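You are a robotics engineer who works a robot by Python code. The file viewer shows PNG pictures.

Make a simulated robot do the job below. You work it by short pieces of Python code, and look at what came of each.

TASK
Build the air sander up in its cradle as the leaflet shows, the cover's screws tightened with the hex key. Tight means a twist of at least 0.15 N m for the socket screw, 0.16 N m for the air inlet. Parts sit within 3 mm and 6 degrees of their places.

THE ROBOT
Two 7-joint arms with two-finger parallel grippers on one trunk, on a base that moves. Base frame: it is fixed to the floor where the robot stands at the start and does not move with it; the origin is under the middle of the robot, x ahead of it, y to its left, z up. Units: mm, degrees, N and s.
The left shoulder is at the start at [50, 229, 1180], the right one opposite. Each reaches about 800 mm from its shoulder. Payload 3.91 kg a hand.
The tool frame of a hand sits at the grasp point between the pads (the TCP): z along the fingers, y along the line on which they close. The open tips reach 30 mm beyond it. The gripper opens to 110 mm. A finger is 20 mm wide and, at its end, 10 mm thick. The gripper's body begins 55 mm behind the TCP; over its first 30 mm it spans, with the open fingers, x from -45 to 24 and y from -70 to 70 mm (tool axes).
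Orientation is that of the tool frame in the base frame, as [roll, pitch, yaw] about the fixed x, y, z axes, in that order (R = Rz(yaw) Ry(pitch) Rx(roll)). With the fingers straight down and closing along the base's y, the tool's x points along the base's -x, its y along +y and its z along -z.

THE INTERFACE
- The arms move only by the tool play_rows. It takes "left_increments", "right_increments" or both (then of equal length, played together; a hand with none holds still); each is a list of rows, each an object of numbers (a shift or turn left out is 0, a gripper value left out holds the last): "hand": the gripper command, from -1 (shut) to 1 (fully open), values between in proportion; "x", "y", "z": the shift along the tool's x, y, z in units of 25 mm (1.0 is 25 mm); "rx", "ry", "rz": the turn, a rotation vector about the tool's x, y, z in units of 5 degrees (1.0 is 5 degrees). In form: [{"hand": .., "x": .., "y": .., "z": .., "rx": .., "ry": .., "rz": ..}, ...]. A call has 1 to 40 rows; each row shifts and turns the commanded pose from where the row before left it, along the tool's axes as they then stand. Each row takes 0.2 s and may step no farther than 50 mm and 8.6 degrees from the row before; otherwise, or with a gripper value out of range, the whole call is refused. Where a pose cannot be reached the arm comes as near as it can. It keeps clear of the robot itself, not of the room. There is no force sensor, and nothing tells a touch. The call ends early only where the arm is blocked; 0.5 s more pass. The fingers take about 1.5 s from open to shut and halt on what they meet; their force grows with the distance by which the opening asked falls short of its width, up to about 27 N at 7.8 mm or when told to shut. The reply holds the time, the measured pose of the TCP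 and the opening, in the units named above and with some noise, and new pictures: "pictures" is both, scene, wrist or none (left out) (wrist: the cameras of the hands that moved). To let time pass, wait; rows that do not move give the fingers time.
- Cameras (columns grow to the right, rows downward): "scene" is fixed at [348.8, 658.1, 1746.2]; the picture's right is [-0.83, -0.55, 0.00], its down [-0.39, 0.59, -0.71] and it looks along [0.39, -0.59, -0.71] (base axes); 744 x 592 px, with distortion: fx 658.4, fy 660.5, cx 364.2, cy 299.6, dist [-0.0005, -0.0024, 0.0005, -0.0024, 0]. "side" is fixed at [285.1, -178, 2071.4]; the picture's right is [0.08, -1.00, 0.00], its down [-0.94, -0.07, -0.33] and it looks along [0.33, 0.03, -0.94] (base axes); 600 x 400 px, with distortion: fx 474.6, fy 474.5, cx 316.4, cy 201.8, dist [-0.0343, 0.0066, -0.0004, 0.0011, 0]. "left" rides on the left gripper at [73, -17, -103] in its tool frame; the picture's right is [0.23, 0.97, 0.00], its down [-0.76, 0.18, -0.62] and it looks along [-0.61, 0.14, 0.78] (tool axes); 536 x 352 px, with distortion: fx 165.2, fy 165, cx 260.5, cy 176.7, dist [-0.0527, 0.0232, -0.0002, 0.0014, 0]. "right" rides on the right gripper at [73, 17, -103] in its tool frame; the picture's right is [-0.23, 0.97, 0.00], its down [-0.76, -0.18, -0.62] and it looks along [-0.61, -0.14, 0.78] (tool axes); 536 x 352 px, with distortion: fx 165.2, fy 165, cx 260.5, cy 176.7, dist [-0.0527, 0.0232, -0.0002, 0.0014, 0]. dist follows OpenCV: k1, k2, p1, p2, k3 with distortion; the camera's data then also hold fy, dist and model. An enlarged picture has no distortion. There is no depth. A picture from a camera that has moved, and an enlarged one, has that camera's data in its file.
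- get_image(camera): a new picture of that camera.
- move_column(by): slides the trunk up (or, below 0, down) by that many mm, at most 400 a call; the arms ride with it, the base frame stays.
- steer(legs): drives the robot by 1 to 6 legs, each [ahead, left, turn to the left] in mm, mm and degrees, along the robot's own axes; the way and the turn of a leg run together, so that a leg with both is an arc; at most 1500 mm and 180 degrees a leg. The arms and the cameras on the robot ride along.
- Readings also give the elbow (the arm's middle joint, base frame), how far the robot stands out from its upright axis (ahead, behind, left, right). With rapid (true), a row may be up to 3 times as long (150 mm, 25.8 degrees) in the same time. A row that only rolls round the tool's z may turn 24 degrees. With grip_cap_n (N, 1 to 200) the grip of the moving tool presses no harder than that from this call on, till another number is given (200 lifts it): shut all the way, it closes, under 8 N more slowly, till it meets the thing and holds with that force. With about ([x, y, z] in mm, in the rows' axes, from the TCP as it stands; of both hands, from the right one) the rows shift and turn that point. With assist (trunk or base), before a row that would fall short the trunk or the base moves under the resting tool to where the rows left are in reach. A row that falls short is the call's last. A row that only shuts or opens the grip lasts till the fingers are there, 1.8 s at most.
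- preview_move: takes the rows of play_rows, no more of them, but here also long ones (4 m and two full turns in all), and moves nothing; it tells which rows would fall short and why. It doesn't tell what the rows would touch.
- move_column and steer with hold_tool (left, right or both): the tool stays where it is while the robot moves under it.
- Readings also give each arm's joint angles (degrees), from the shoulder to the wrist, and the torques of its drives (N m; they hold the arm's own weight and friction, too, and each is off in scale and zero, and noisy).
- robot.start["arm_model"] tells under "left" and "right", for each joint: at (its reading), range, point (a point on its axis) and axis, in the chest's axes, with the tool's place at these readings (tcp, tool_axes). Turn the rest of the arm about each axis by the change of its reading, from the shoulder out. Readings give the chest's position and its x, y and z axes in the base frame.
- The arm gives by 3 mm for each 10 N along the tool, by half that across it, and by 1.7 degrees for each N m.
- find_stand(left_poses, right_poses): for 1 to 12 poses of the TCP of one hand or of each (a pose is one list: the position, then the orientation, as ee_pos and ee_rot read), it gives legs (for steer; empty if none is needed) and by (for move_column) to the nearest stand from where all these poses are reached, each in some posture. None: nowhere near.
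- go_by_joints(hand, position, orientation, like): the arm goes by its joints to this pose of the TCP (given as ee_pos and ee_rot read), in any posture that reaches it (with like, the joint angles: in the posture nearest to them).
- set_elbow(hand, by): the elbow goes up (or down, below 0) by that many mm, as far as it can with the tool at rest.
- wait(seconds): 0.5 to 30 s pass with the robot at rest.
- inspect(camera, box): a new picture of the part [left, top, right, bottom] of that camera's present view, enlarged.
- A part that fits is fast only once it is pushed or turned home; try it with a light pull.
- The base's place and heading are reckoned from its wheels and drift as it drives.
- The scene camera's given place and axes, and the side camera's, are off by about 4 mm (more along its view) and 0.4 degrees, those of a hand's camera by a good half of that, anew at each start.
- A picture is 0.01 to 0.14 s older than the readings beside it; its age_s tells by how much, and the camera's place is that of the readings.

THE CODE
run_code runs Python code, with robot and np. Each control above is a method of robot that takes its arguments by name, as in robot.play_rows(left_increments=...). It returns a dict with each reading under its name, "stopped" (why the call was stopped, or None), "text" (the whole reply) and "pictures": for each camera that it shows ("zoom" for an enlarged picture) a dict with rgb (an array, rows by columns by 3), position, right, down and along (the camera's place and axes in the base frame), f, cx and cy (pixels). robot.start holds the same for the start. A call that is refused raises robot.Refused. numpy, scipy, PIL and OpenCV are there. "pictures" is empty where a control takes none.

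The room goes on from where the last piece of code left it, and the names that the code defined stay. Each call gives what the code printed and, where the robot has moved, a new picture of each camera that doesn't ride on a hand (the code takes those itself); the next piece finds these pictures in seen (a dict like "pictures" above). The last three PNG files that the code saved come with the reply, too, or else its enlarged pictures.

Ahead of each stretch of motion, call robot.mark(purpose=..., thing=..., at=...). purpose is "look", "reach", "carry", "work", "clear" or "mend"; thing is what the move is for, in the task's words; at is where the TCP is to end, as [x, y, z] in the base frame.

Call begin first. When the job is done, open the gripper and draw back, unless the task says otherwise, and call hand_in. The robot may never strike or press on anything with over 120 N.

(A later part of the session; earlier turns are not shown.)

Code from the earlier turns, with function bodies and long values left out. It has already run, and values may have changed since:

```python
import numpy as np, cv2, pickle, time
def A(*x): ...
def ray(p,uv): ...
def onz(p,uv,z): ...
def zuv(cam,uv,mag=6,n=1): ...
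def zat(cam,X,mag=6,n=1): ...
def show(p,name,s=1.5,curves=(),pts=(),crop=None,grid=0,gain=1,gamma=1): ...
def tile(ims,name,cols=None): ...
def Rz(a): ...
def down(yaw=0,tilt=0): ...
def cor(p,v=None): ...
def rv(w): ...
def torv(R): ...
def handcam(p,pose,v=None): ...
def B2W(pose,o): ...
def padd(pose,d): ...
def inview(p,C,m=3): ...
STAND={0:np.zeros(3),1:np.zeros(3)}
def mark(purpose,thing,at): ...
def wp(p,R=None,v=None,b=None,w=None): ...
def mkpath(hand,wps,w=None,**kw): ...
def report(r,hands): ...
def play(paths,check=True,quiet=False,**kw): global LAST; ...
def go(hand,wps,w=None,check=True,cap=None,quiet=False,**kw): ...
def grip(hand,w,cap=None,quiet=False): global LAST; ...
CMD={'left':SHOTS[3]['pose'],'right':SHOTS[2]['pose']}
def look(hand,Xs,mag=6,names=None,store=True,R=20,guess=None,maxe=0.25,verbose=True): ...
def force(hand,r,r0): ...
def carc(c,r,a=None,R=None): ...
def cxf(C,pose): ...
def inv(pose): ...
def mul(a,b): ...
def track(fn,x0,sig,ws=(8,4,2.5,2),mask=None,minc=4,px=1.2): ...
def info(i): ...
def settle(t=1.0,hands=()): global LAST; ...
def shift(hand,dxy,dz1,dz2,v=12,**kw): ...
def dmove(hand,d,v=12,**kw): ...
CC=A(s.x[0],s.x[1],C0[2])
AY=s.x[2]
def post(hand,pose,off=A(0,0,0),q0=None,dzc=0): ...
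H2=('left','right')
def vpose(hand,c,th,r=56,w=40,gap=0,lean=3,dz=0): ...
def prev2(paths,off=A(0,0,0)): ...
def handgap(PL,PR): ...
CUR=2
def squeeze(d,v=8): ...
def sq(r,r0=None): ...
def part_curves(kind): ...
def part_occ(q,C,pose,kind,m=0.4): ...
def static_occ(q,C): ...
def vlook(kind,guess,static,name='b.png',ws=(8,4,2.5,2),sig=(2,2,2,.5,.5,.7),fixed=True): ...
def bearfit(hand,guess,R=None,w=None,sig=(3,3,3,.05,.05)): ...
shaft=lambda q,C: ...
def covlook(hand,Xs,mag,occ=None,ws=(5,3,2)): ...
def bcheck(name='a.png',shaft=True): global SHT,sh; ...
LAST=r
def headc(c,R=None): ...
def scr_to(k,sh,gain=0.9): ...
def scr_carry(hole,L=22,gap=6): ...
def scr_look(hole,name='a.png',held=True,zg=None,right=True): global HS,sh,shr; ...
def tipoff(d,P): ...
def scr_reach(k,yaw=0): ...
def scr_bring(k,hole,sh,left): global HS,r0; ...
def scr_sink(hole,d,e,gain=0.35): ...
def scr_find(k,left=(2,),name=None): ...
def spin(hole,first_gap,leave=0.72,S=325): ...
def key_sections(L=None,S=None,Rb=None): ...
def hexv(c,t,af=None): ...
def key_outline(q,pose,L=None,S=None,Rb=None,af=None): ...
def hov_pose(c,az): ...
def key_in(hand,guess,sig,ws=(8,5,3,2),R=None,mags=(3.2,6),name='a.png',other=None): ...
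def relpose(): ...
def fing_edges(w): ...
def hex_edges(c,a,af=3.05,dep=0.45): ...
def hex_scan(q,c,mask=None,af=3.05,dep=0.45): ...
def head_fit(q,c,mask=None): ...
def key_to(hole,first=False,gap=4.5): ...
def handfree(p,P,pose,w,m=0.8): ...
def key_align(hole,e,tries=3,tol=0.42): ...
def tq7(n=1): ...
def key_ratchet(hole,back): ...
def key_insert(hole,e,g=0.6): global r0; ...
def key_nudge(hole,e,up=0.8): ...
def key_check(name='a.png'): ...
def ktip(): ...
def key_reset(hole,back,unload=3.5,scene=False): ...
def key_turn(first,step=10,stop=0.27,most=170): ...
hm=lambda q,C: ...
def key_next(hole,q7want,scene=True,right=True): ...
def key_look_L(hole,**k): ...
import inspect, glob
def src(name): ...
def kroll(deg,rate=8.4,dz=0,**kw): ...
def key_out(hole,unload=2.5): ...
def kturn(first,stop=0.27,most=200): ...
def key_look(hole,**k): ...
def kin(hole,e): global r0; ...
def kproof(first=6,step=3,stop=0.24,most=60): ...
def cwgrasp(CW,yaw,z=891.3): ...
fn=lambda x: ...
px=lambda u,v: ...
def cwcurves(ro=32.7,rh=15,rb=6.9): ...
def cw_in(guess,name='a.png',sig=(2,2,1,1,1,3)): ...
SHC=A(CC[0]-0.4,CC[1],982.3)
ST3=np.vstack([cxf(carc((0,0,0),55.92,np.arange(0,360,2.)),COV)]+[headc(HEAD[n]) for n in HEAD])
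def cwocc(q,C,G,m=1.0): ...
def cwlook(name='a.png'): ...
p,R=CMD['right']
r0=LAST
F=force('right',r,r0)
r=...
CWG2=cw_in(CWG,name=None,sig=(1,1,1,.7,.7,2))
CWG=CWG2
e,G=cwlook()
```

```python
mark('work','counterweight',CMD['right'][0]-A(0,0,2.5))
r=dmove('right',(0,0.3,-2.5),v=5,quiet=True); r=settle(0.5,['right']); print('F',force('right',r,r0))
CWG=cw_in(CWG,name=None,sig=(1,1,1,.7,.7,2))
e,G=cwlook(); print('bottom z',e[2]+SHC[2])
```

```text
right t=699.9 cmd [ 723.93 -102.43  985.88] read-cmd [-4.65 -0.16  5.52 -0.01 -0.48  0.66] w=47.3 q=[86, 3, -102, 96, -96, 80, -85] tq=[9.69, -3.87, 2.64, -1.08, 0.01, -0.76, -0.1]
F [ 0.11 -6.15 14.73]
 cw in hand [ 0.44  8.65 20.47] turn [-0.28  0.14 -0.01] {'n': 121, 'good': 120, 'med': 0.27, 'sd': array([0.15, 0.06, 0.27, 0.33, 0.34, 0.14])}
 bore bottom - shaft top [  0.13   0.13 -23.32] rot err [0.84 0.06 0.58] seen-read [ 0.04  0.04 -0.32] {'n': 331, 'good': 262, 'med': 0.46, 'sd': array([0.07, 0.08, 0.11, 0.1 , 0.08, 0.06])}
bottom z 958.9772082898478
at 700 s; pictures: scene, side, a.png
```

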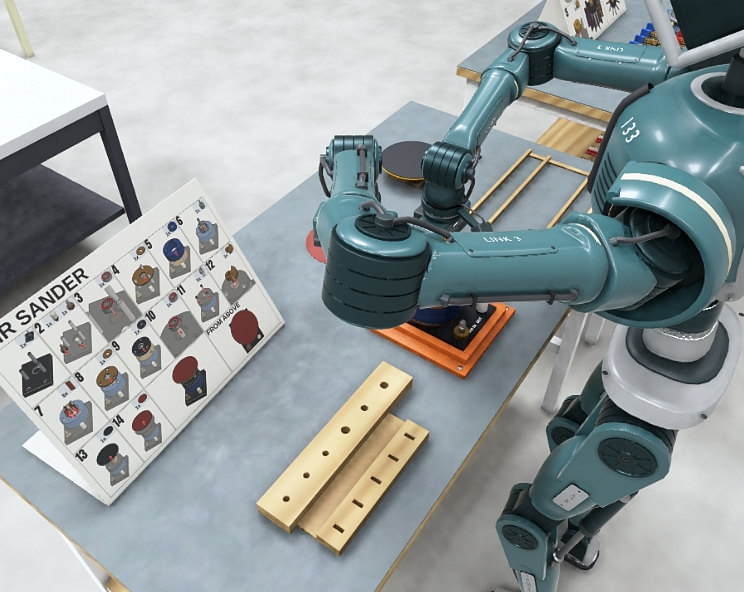

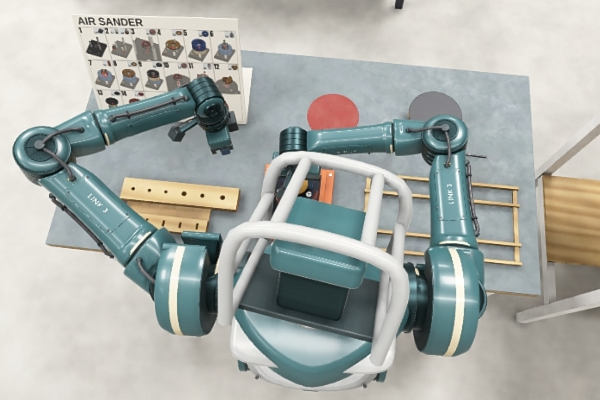

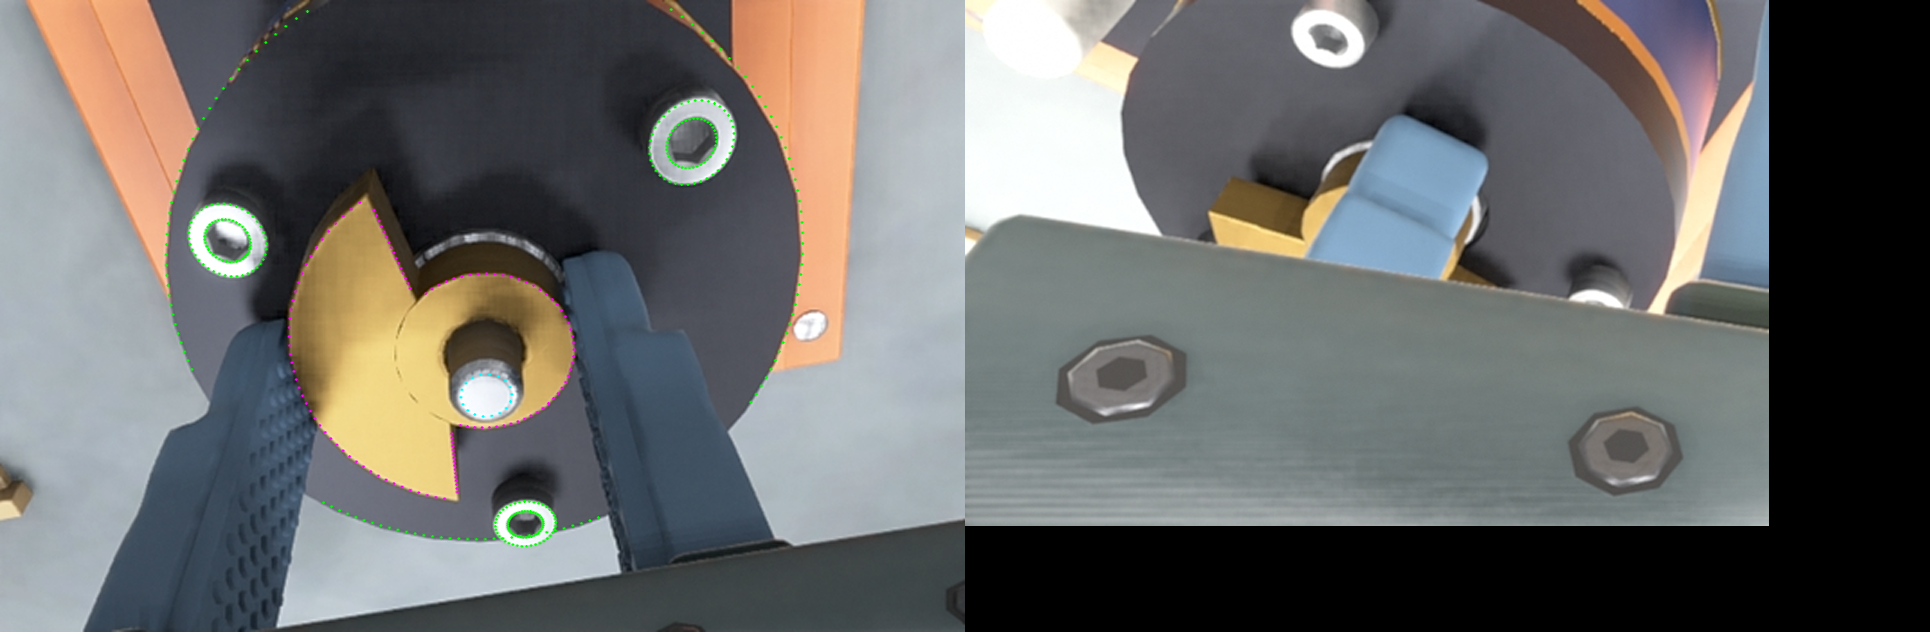

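```python
print(LAST['text'])
s=robot.get_image(camera='scene')['pictures']['scene']
p1=zuv('scene',(620,330),2.2); 
l=robot.get_image(camera='left')['pictures']['left']
tile([show(p1,None,1.4,gamma=.8,grid=50),show(l,None,1.6,gamma=.8,crop=(0,0,300,352))],'a.png')
print(LAST['chest position'],robot.start['chest position'])
```

```text
time: 699.9
left_ee_pos: [761.2, 71.0, 1080.1]
left_ee_rot: [-180.0, -0.2, 109.9]
left_width: 20.5
left_joint angles: [117.5, 54.9, -122.9, 116.2, 99.9, -74.7, -14.2]
left_joint torques: [10.23, -2.82, 4.82, -0.74, 0.06, -0.05, 0.08]
left_elbow: [581.0, 299.9, 1345.4]
right_ee_pos: [715.7, -106.0, 991.4]
right_ee_rot: [-179.4, 0.4, 178.2]
right_width: 47.3
right_joint angles: [85.8, 2.9, -101.5, 95.8, -95.7, 79.5, -84.6]
right_joint torques: [9.69, -3.87, 2.64, -1.08, 0.01, -0.76, -0.1]
right_elbow: [710.9, -395.7, 1239.7]
trunk travel left (down, up): [-487.0, 16.0]
robot x, y, heading: [355.0, -170.8, -0.4]
stands out: [466.0, 295.0, 543.0, 295.0]
chest position: [354.9, -173.1, 1268.6]
chest axes: [[1.0, -0.0054, 0.0008], [0.0054, 1.0, 0.0006], [-0.0008, -0.0006, 1.0]]
[354.9, -173.1, 1268.6] [0.5, -0.4, 1179.2]
at 700 s; pictures: none, as the robot has not moved
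```

```python
tile([show(p1,None,1.6,gamma=.8,grid=50)],'a.png'); tile([show(l,None,3,gamma=.8,crop=(0,0,300,352),grid=20)],'b.png')
```

```text
at 700 s; pictures: a.png, b.png
```

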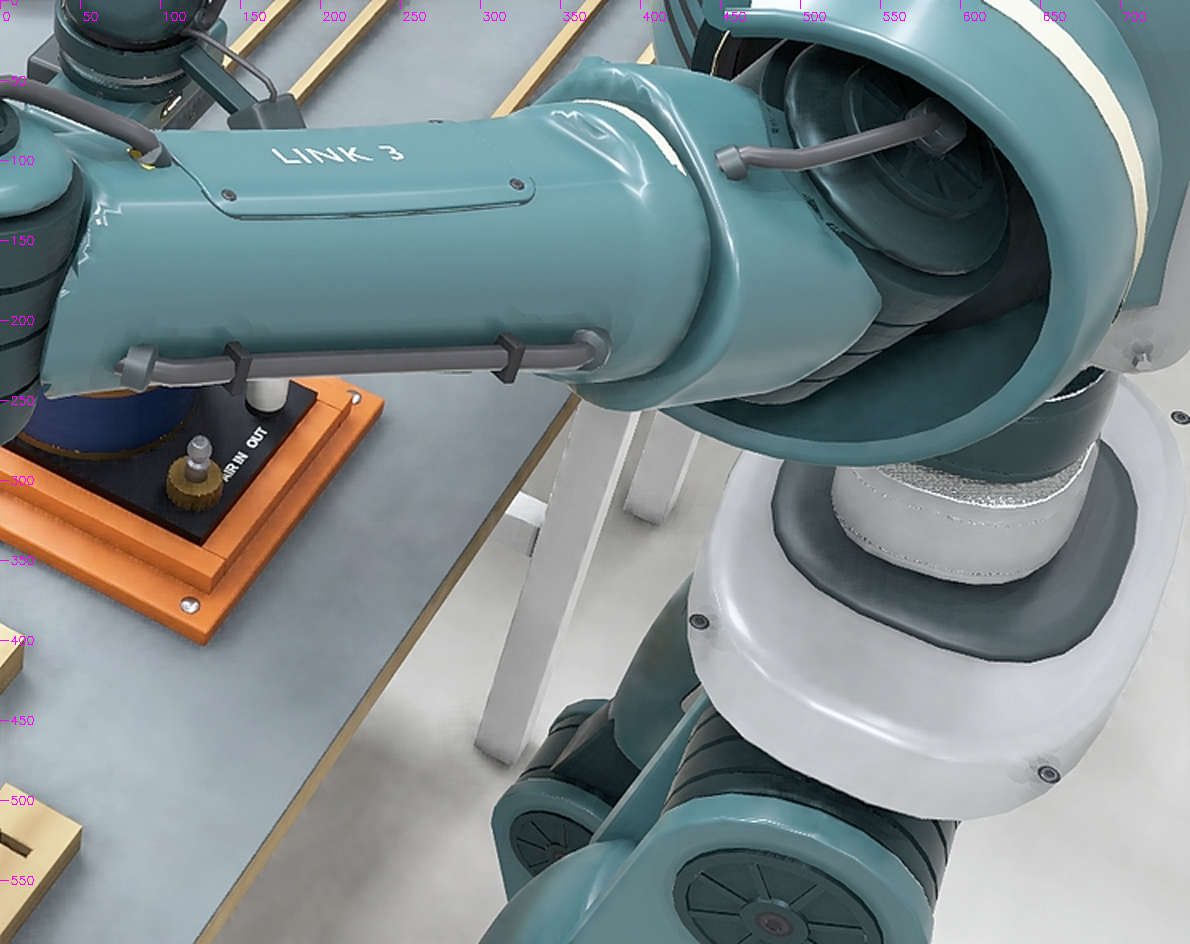

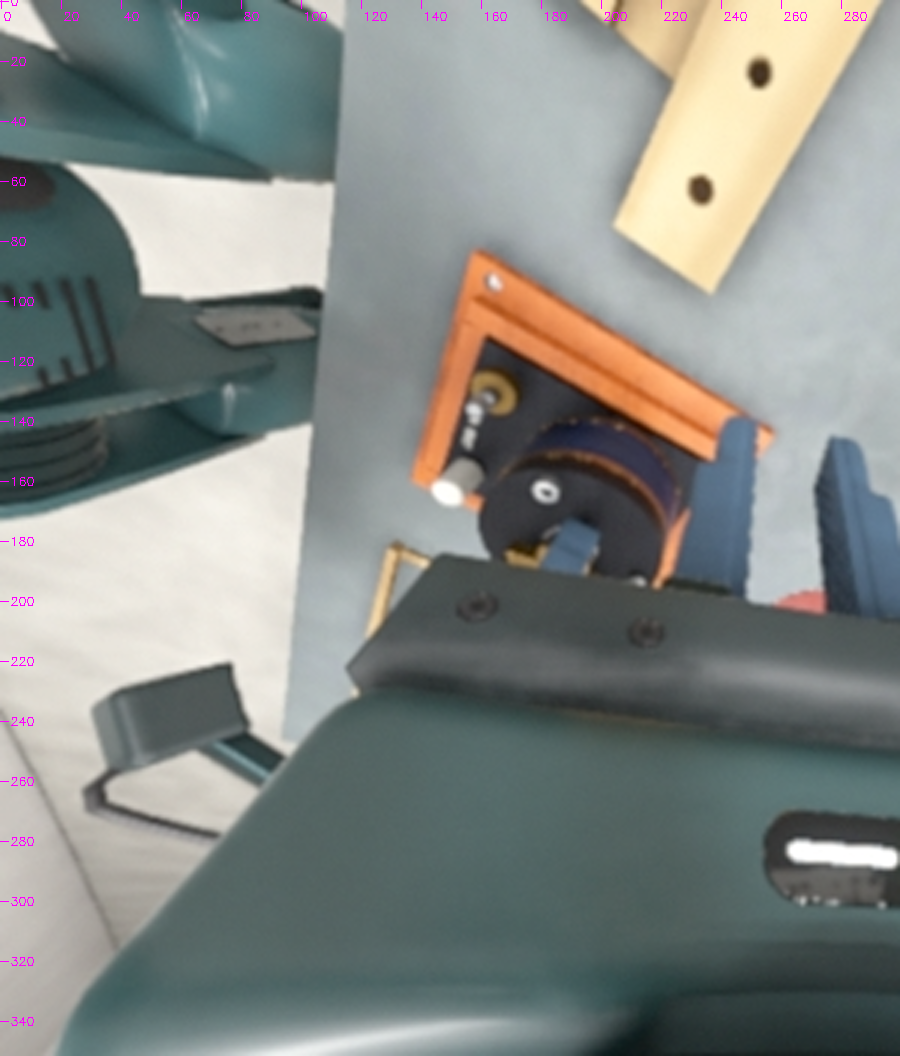

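```python
print('legs',onz(p1,(505/1.6,765/1.6),0),onz(p1,(648/1.6,520/1.6),0))
def ony(p,uv,y):
    d=ray(p,uv); return p['position']+d*(y-p['position'][1])/d[1]
print('hip',ony(p1,(770/1.6,925/1.6),-170+165),'pelvis bolt',ony(p1,(699/1.6,621/1.6),-170+80))
print('edge',[onz(p1,(u/1.6,v/1.6),859.3) for u,v in [(192,943),(400,640),(568,397)]])
def dist(hand,P,b,zc):
    S=A(b[0]+50,b[1]+229*(1 if hand=='left' else -1),zc)+A(3.5,3.3,0); return np.linalg.norm(P[0]-P[1][:,2]*190-S)
for bx in (385,395):
  for by in (-290,-305,-320,-335):
    o=[]
    for c,r_,ln,zc in ((A(979,-461,893),75,3,1150),(A(975.6,-176.3,862.5),75.4,0,1130)):
        o.append(min((round(max(dist(h,vpose(h,c,th,r_,50,0,ln),(bx,by),zc) for h in H2)),th) for th in range(-45,46,5)))
    print(bx,by,o)
```

```text
legs [ 536.33 -694.47    0.  ] [  532.08 -1053.5      0.  ]
hip [315.14  -5.   870.73] pelvis bolt [393.72 -90.   936.87]
edge [array([521.08, 134.65, 859.3 ]), array([514.98, -69.6 , 859.3 ]), array([ 508.41, -271.99,  859.3 ])]
385 -290 [(592, 30), (575, -25)]
385 -305 [(588, 25), (578, -25)]
385 -320 [(581, 25), (582, -30)]
385 -335 [(578, 20), (587, -35)]
395 -290 [(584, 30), (565, -25)]
395 -305 [(578, 30), (569, -25)]
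395 -320 [(572, 25), (573, -30)]
395 -335 [(570, 20), (578, -35)]
at 700 s; pictures: none, as the robot has not moved
```

```python
mark('clear','counterweight',CMD['right'][0]+A(0,0,60))
dmove('right',(0,0.3,5.0),v=12,quiet=True); r=grip('right',58)
def cwfit(G,name='a.png'):
    w=LAST['right_width']; sh=look('right',[A(CC[0],CC[1],958)],mag=[3.0],names=[],store=False,verbose=False); p0=sh['pose']; p=sh['ps'][0]
    q=handcam(p,p0); C=ST3[inview(q,ST3[:,:3])&handfree(q,ST3,p0,w,2)&~cwocc(q,ST3,G,2)]; K=cwcurves(); K=K[handfree(q,cxf(K,G),p0,w,1)]
    fn=lambda x:[(handcam(p,padd(p0,x[:6])),np.vstack([C,cxf(K,padd(G,x[6:]))]))]
    x,i=track(fn,np.zeros(12),[2,2,2,.12,.12,.3,1,1,1,1,1,3],(10,5,3,2),minc=2.5); G=padd(G,x[6:]); print(G[0],torv(G[1]@Rz(AY-90).T),info(i))
    q,C=fn(x)[0]; tile([show(q,None,2,curves=[C[:,:3]],gamma=.8)],name); return G
CWF=cwfit(G)
DB=A(35,-134,0); DZ_=-118; TH=27; WP_=50; PADT=A(979,-461,902)
HOV={h:vpose(h,PADT-A(0,0,3),TH,75,WP_,8,3,40) for h in H2}; REL={h:(HOV[h][0]-DB-A(0,0,DZ_),HOV[h][1]) for h in H2}; print(REL)
p,R=CMD['right']
WR=[wp(p+A(0,0,35),R,b=10,v=90),wp(A(790,-190,1075),down(310),b=40,w=WP_),wp(A(900,-330,1085),down(225),b=40),wp(A(965,-385,1085),down(165),b=30),wp(*REL['right'])]
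PRp=mkpath('right',WR,None,v=220,wmax=42); n=len(PRp[0])
PLp=mkpath('left',[wp(A(820,-90,1090),down(-66),b=60,w=WP_),wp(*REL['left'])],None,N=n-12); PLp=([CMD['left']]*12+PLp[0],[None]*12+PLp[1])
print(n,[round(handgap(a,b)) for a,b in zip(PLp[0],PRp[0])]); print(prev2({'left':PLp[0],'right':PRp[0]}))
for h in H2: print(h,post(h,REL[h]))
```

```text
right t=701.3 cmd [ 723.93 -102.13  990.88] read-cmd [-4.56  0.34 -0.18  0.3  -0.09  0.76] w=58.0 q=[86, 3, -102, 96, -96, 79, -85] tq=[14.42, -1.75, 4.73, -0.89, 0.09, 0.2, -0.14]
[718.91 -94.56 970.22] [0.92 0.08 0.56] {'n': 446, 'good': 378, 'med': 0.36, 'sd': array([0.08, 0.08, 0.12, 0.11, 0.08, 0.07, 0.19, 0.1 , 0.34, 0.43, 0.44, 0.2 ])}
{'left': (array([ 903.09, -246.71, 1083.44]), array([[-0.45,  0.89,  0.02],
       [ 0.89,  0.45, -0.05],
       [-0.05,  0.  , -1.  ]])), 'right': (array([ 984.91, -407.29, 1083.44]), array([[ 0.45, -0.89, -0.02],
       [-0.89, -0.45,  0.05],
       [-0.05,  0.  , -1.  ]]))}
34 [70, 63, 63, 75, 86, 100, 121, 136, 145, 148, 155, 168, 183, 199, 213, 225, 231, 227, 217, 207, 196, 186, 172, 159, 149, 139, 130, 117, 104, 96, 91, 87, 86, 85]
every row is in reach
left [101, -10, -111, 48, 114, -78, -10]
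right [91, 24, -90, 45, -87, 91, 84]
at 701 s; pictures: scene, side, a.png
```

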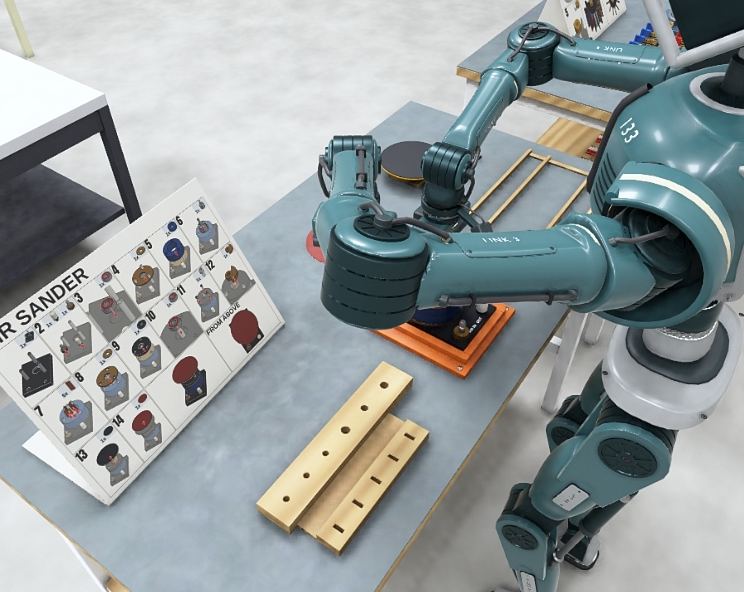

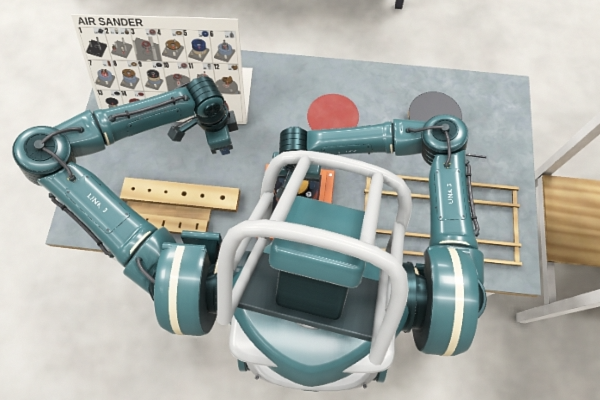

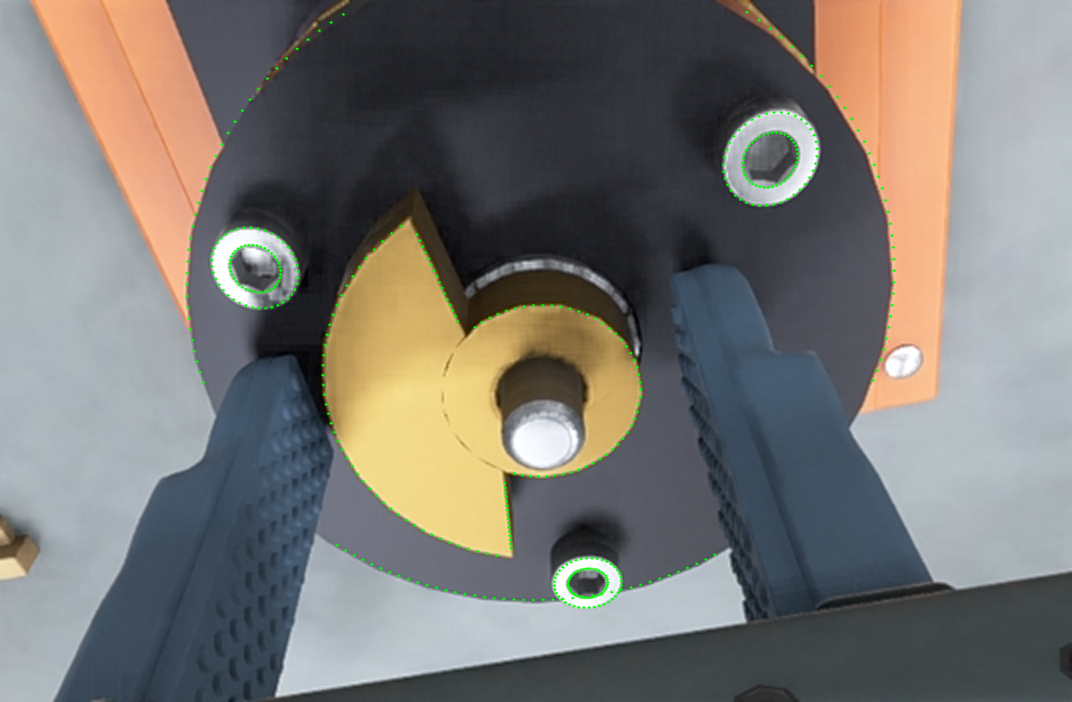

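```python
WR[0]=wp(p+A(0,0,45),R,b=10,v=100)
PRp=mkpath('right',WR,None,v=220,wmax=42); n=len(PRp[0])
PLp=mkpath('left',[wp(A(820,-90,1090),down(-66),b=60,w=WP_),wp(*REL['left'])],None,N=n-12); PLp=([CMD['left']]*12+PLp[0],[None]*12+PLp[1])
mark('reach','pad',HOV['right'][0])
r=play({'left':PLp,'right':PRp}); print(r['text'])
```

```text
left t=708.6 cmd [ 903.09 -246.71 1083.44] read-cmd [-1.13 -0.39 -0.54  0.22  0.    0.21] w=50.3 q=[100, -9, -110, 48, 112, -78, -9] tq=[15.46, 1.34, 3.27, -1.55, 0.01, 0.1, 0.1]
 right t=708.6 cmd [ 984.91 -407.29 1083.44] read-cmd [-4.39  0.5  -0.54  0.05 -0.09  0.6 ] w=50.3 q=[93, 24, -96, 46, -82, 88, 84] tq=[20.71, -1.69, 3.5, -1.53, 0.07, 0.25, -0.15]
time: 708.6
left_ee_pos: [897.6, -251.5, 1082.9]
left_ee_rot: [179.9, 2.8, 116.9]
left_width: 50.3
left_joint angles: [99.6, -9.2, -109.5, 48.4, 111.5, -78.3, -8.6]
left_joint torques: [15.46, 1.34, 3.27, -1.55, 0.01, 0.1, 0.1]
left_elbow: [706.9, -14.6, 1313.7]
right_ee_pos: [975.3, -411.6, 1082.9]
right_ee_rot: [-179.9, 3.0, -62.7]
right_width: 50.3
right_joint angles: [92.7, 24.0, -95.9, 45.8, -81.9, 88.5, 83.9]
right_joint torques: [20.71, -1.69, 3.5, -1.53, 0.07, 0.25, -0.15]
right_elbow: [693.6, -507.9, 1281.1]
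left joints allow a turn about the tool's z of: [160.0, -190.0]
right joints allow a turn about the tool's z of: [90.0, -250.0]
trunk travel left (down, up): [-487.0, 16.0]
robot x, y, heading: [355.0, -170.8, -0.4]
stands out: [686.0, 295.0, 295.0, 398.0]
chest position: [355.6, -172.0, 1268.7]
chest axes: [[1.0, -0.0054, 0.0], [0.0054, 1.0, 0.0], [0.0, 0.0, 1.0]]
at 709 s; pictures: scene, side
```

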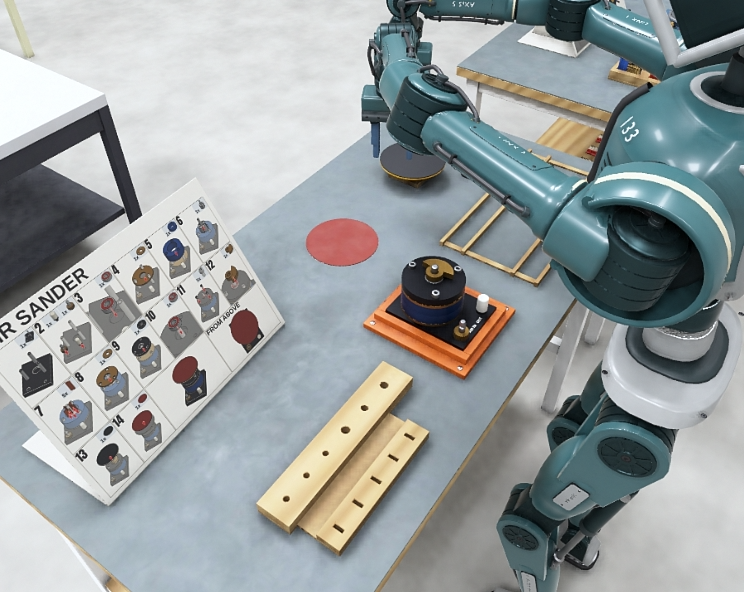

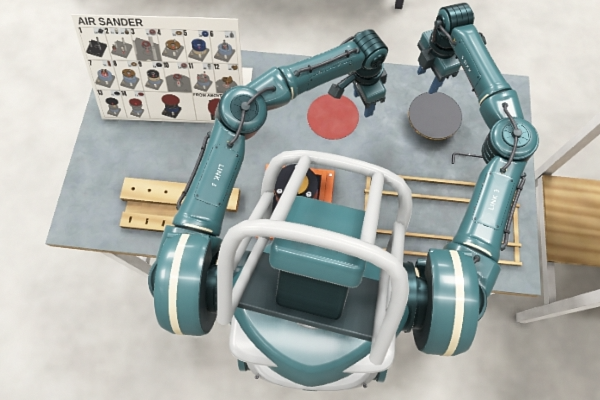

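```python
settle(0.5)
SL_=look('left',[A(975.6,-176.3,860),A(979,-461,895)],mag=[2.6,4],names=[],store=False,verbose=False); SR_=look('right',[A(979,-461,895),A(975.6,-176.3,860)],mag=[2.6,4],names=[],store=False,verbose=False)
qs=[cor(zat('scene',A(979,-461,895),6,n=4)),cor(zat('side',A(979,-461,895),5,n=4)),SR_['q'][0],SL_['q'][1]]
pc=lambda x:carc(x[:3],x[3],np.arange(0,360,3.))
def msk(q,C): return inview(q,C[:,:3])&handfree(q,C,SL_['pose'],50.3,2)&handfree(q,C,SR_['pose'],50.3,2)
x,i=track(lambda x:[(q,pc(x)) for q in qs],A(979,-461,902,75),[3,3,3,1],(8,4,2),mask=msk); print(x,info(i)); PADX=x
tile([show(q,None,[1.25,1.5,1.7,1.7][k],curves=[pc(x)[:,:3]],gamma=.7) for k,q in enumerate(qs)],'a.png',2)
qd=[cor(zat('scene',A(975.6,-176.3,860),6,n=4)),cor(zat('side',A(975.6,-176.3,860),5,n=4)),SL_['q'][0],SR_['q'][1]]
x,i=track(lambda x:[(q,pc(x)) for q in qd],A(975.6,-176.3,860.3,75.4),[3,3,1,1],(8,4,2),mask=msk); print(x,info(i)); DISCX=x
tile([show(q,None,[1.25,1.5,1.7,1.7][k],curves=[pc(x)[:,:3]],gamma=.7) for k,q in enumerate(qd)],'b.png',2)
```

```text
[ 978.49 -461.95  901.     75.54] {'n': 314, 'good': 204, 'med': 0.67, 'sd': array([0.1 , 0.11, 0.14, 0.07])}
[ 975.57 -176.15  860.33   75.2 ] {'n': 411, 'good': 358, 'med': 0.36, 'sd': array([0.08, 0.07, 0.1 , 0.05])}
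at 709 s; pictures: scene, side, a.png, b.png
```

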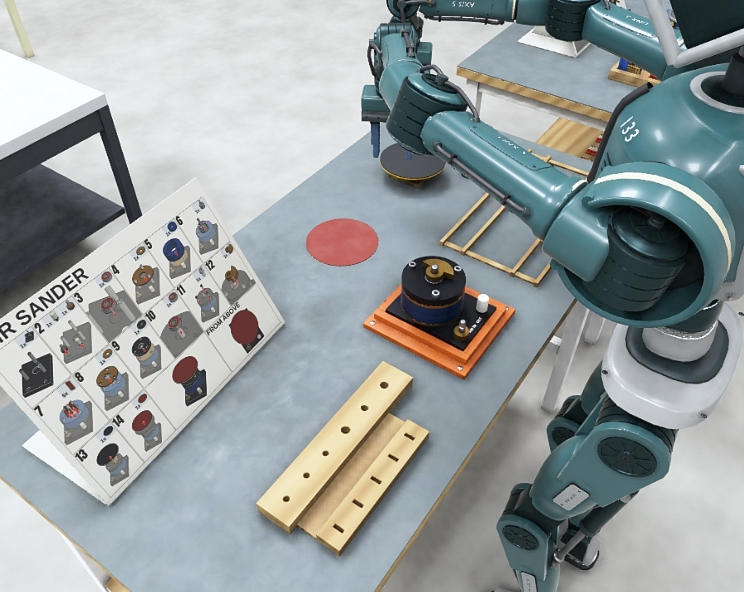

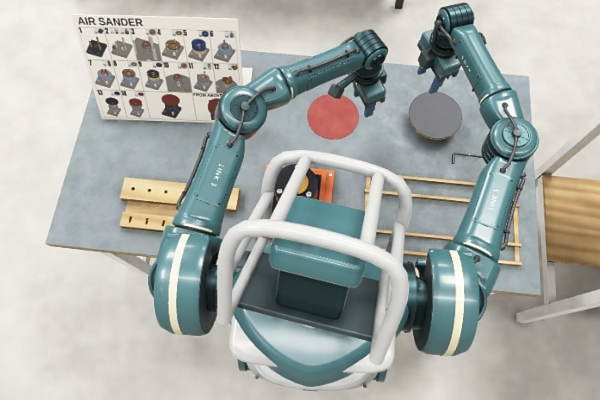

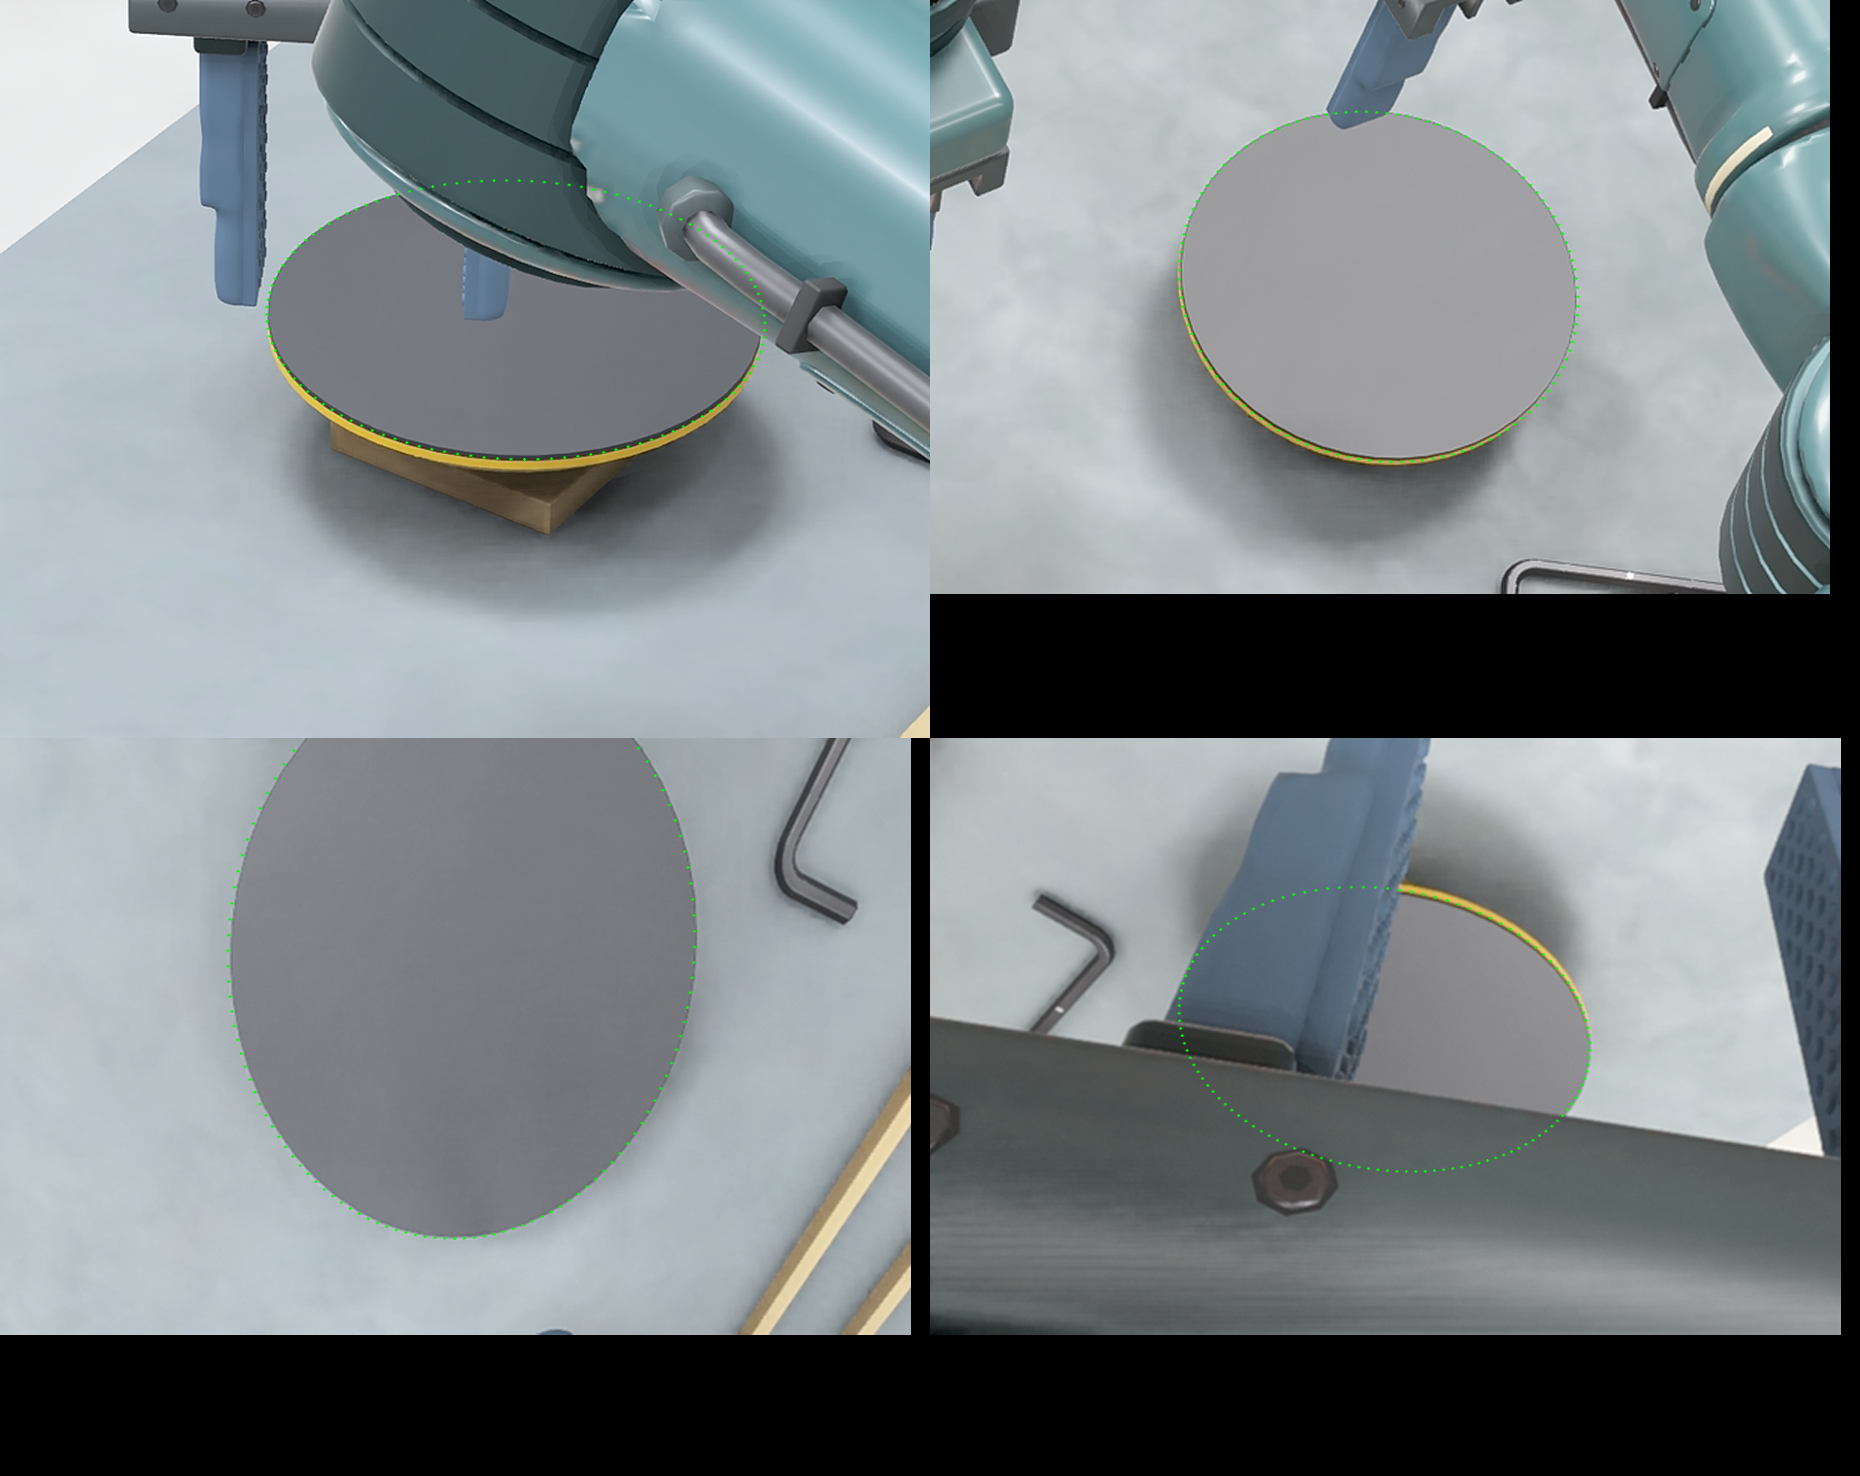

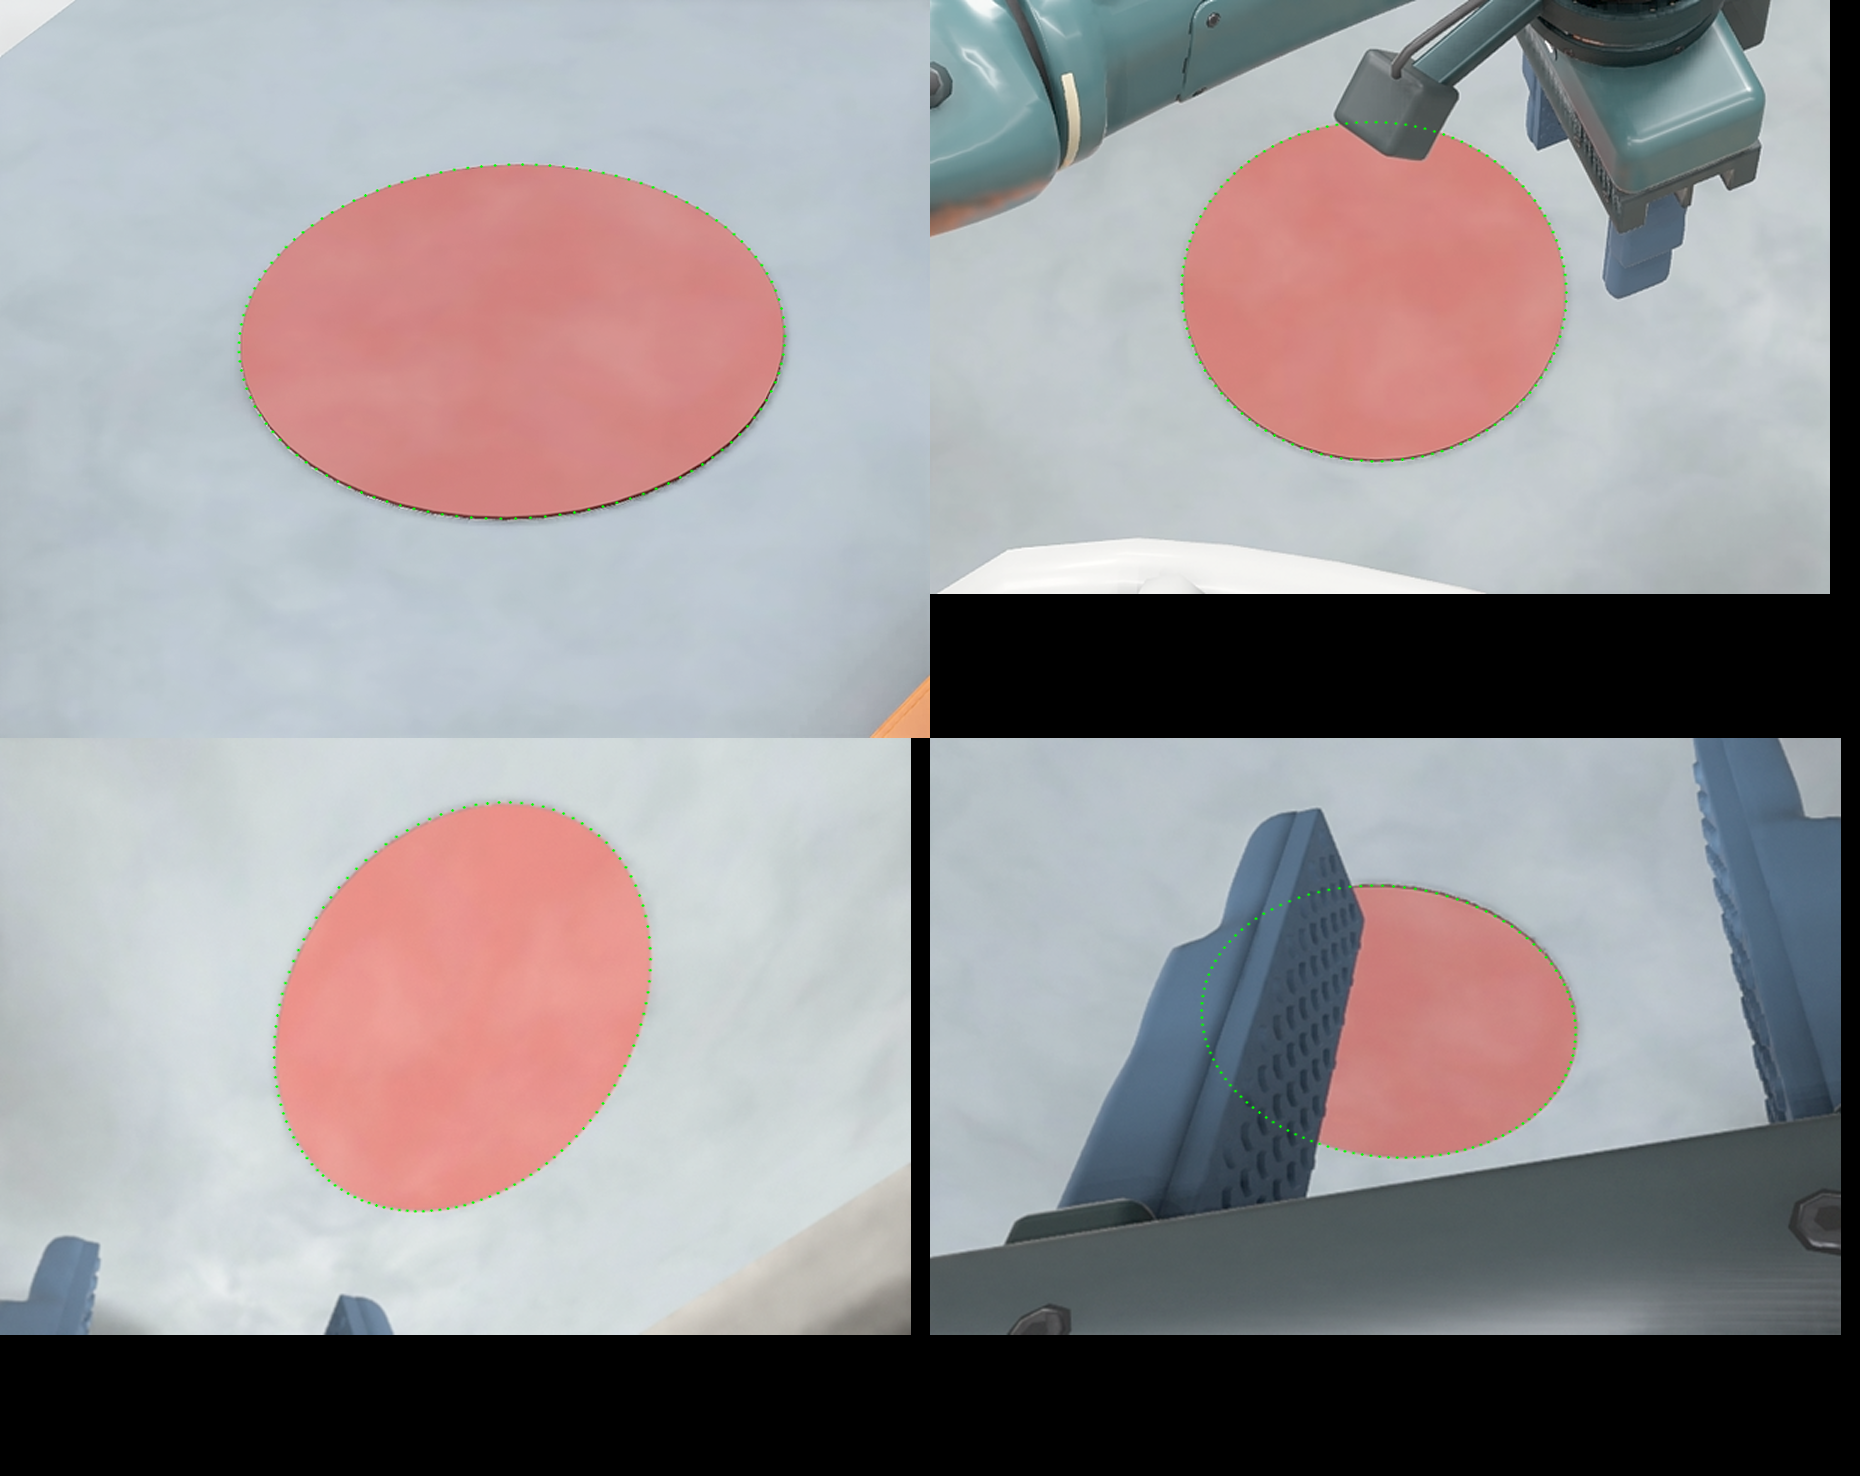

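```python
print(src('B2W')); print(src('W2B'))
def chestP(r):
    M=np.array(r['chest axes'],float).T; return np.array(r['chest position'],float),Rz(np.degrees(np.arctan2(M[1,0],M[0,0])))
def ride(r_old,r_new,z=False):
    a=B2W(chestP(r_old),STAND[CUR]); b=B2W(chestP(r_new),STAND[CUR]); T=mul(b,inv(a))
    for h in H2:
        P=mul(T,CMD[h]); CMD[h]=(P[0] if z else A(P[0][0],P[0][1],CMD[h][0][2]),P[1])
mark('reach','pad',HOV['right'][0])
ra=LAST; r=robot.steer(legs=[[36,-134,0]]); LAST=r; print(r['stopped'],r['robot x, y, heading'],r['chest position'],r['chest axes'])
ride(ra,r); report(r,H2)
```

```text
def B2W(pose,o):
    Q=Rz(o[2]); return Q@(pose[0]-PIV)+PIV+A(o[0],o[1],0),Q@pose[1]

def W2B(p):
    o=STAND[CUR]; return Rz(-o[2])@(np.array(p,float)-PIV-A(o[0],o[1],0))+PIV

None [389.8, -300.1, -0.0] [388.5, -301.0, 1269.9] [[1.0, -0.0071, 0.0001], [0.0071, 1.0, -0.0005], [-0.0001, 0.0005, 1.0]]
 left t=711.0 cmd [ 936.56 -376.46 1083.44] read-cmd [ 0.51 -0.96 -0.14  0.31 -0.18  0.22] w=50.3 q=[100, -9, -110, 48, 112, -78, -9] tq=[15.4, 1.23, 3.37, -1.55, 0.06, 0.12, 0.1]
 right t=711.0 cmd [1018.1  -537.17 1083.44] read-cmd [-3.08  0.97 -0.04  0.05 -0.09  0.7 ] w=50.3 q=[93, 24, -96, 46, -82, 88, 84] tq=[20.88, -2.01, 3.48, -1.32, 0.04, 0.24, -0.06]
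at 711 s; pictures: scene, side
```

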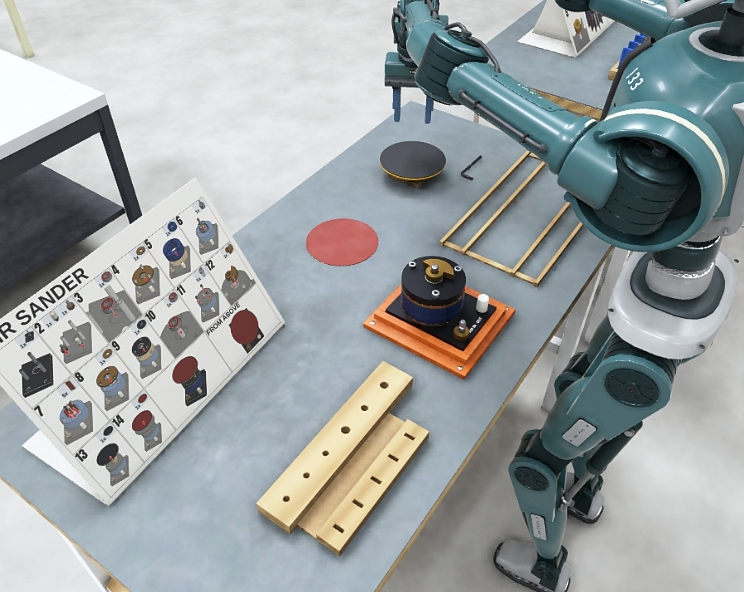

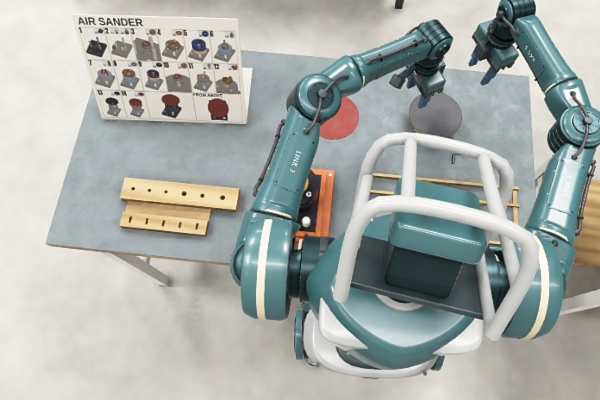

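```python
qs=cor(zat('scene',A(979,-461,895),6,n=6)); qside=cor(zat('side',A(979,-461,895),6,n=4))
SL_=look('left',[A(979,-461,895),A(975.6,-176.3,860),A(CC[0],CC[1],956)],mag=[3,3,4],names=[],store=False,verbose=False); SR_=look('right',[A(979,-461,895),A(975.6,-176.3,860),A(880,-550,862)],mag=[3,4,4],names=[],store=False,verbose=False)
tile([show(qs,None,4,crop=(205,130,625,440),gamma=.7,grid=20)],'a.png')
tile([show(q,None,1.15,gamma=.7,curves=[carc((978.5,-462,902),75,np.arange(0,360,4.))[:,:3],carc((975.6,-176.15,860.4),75,np.arange(0,360,4.))[:,:3],ST3[::3,:3]]) for q in SL_['q']+SR_['q']],'b.png',3)
```

```text
at 711 s; pictures: a.png, b.png
```

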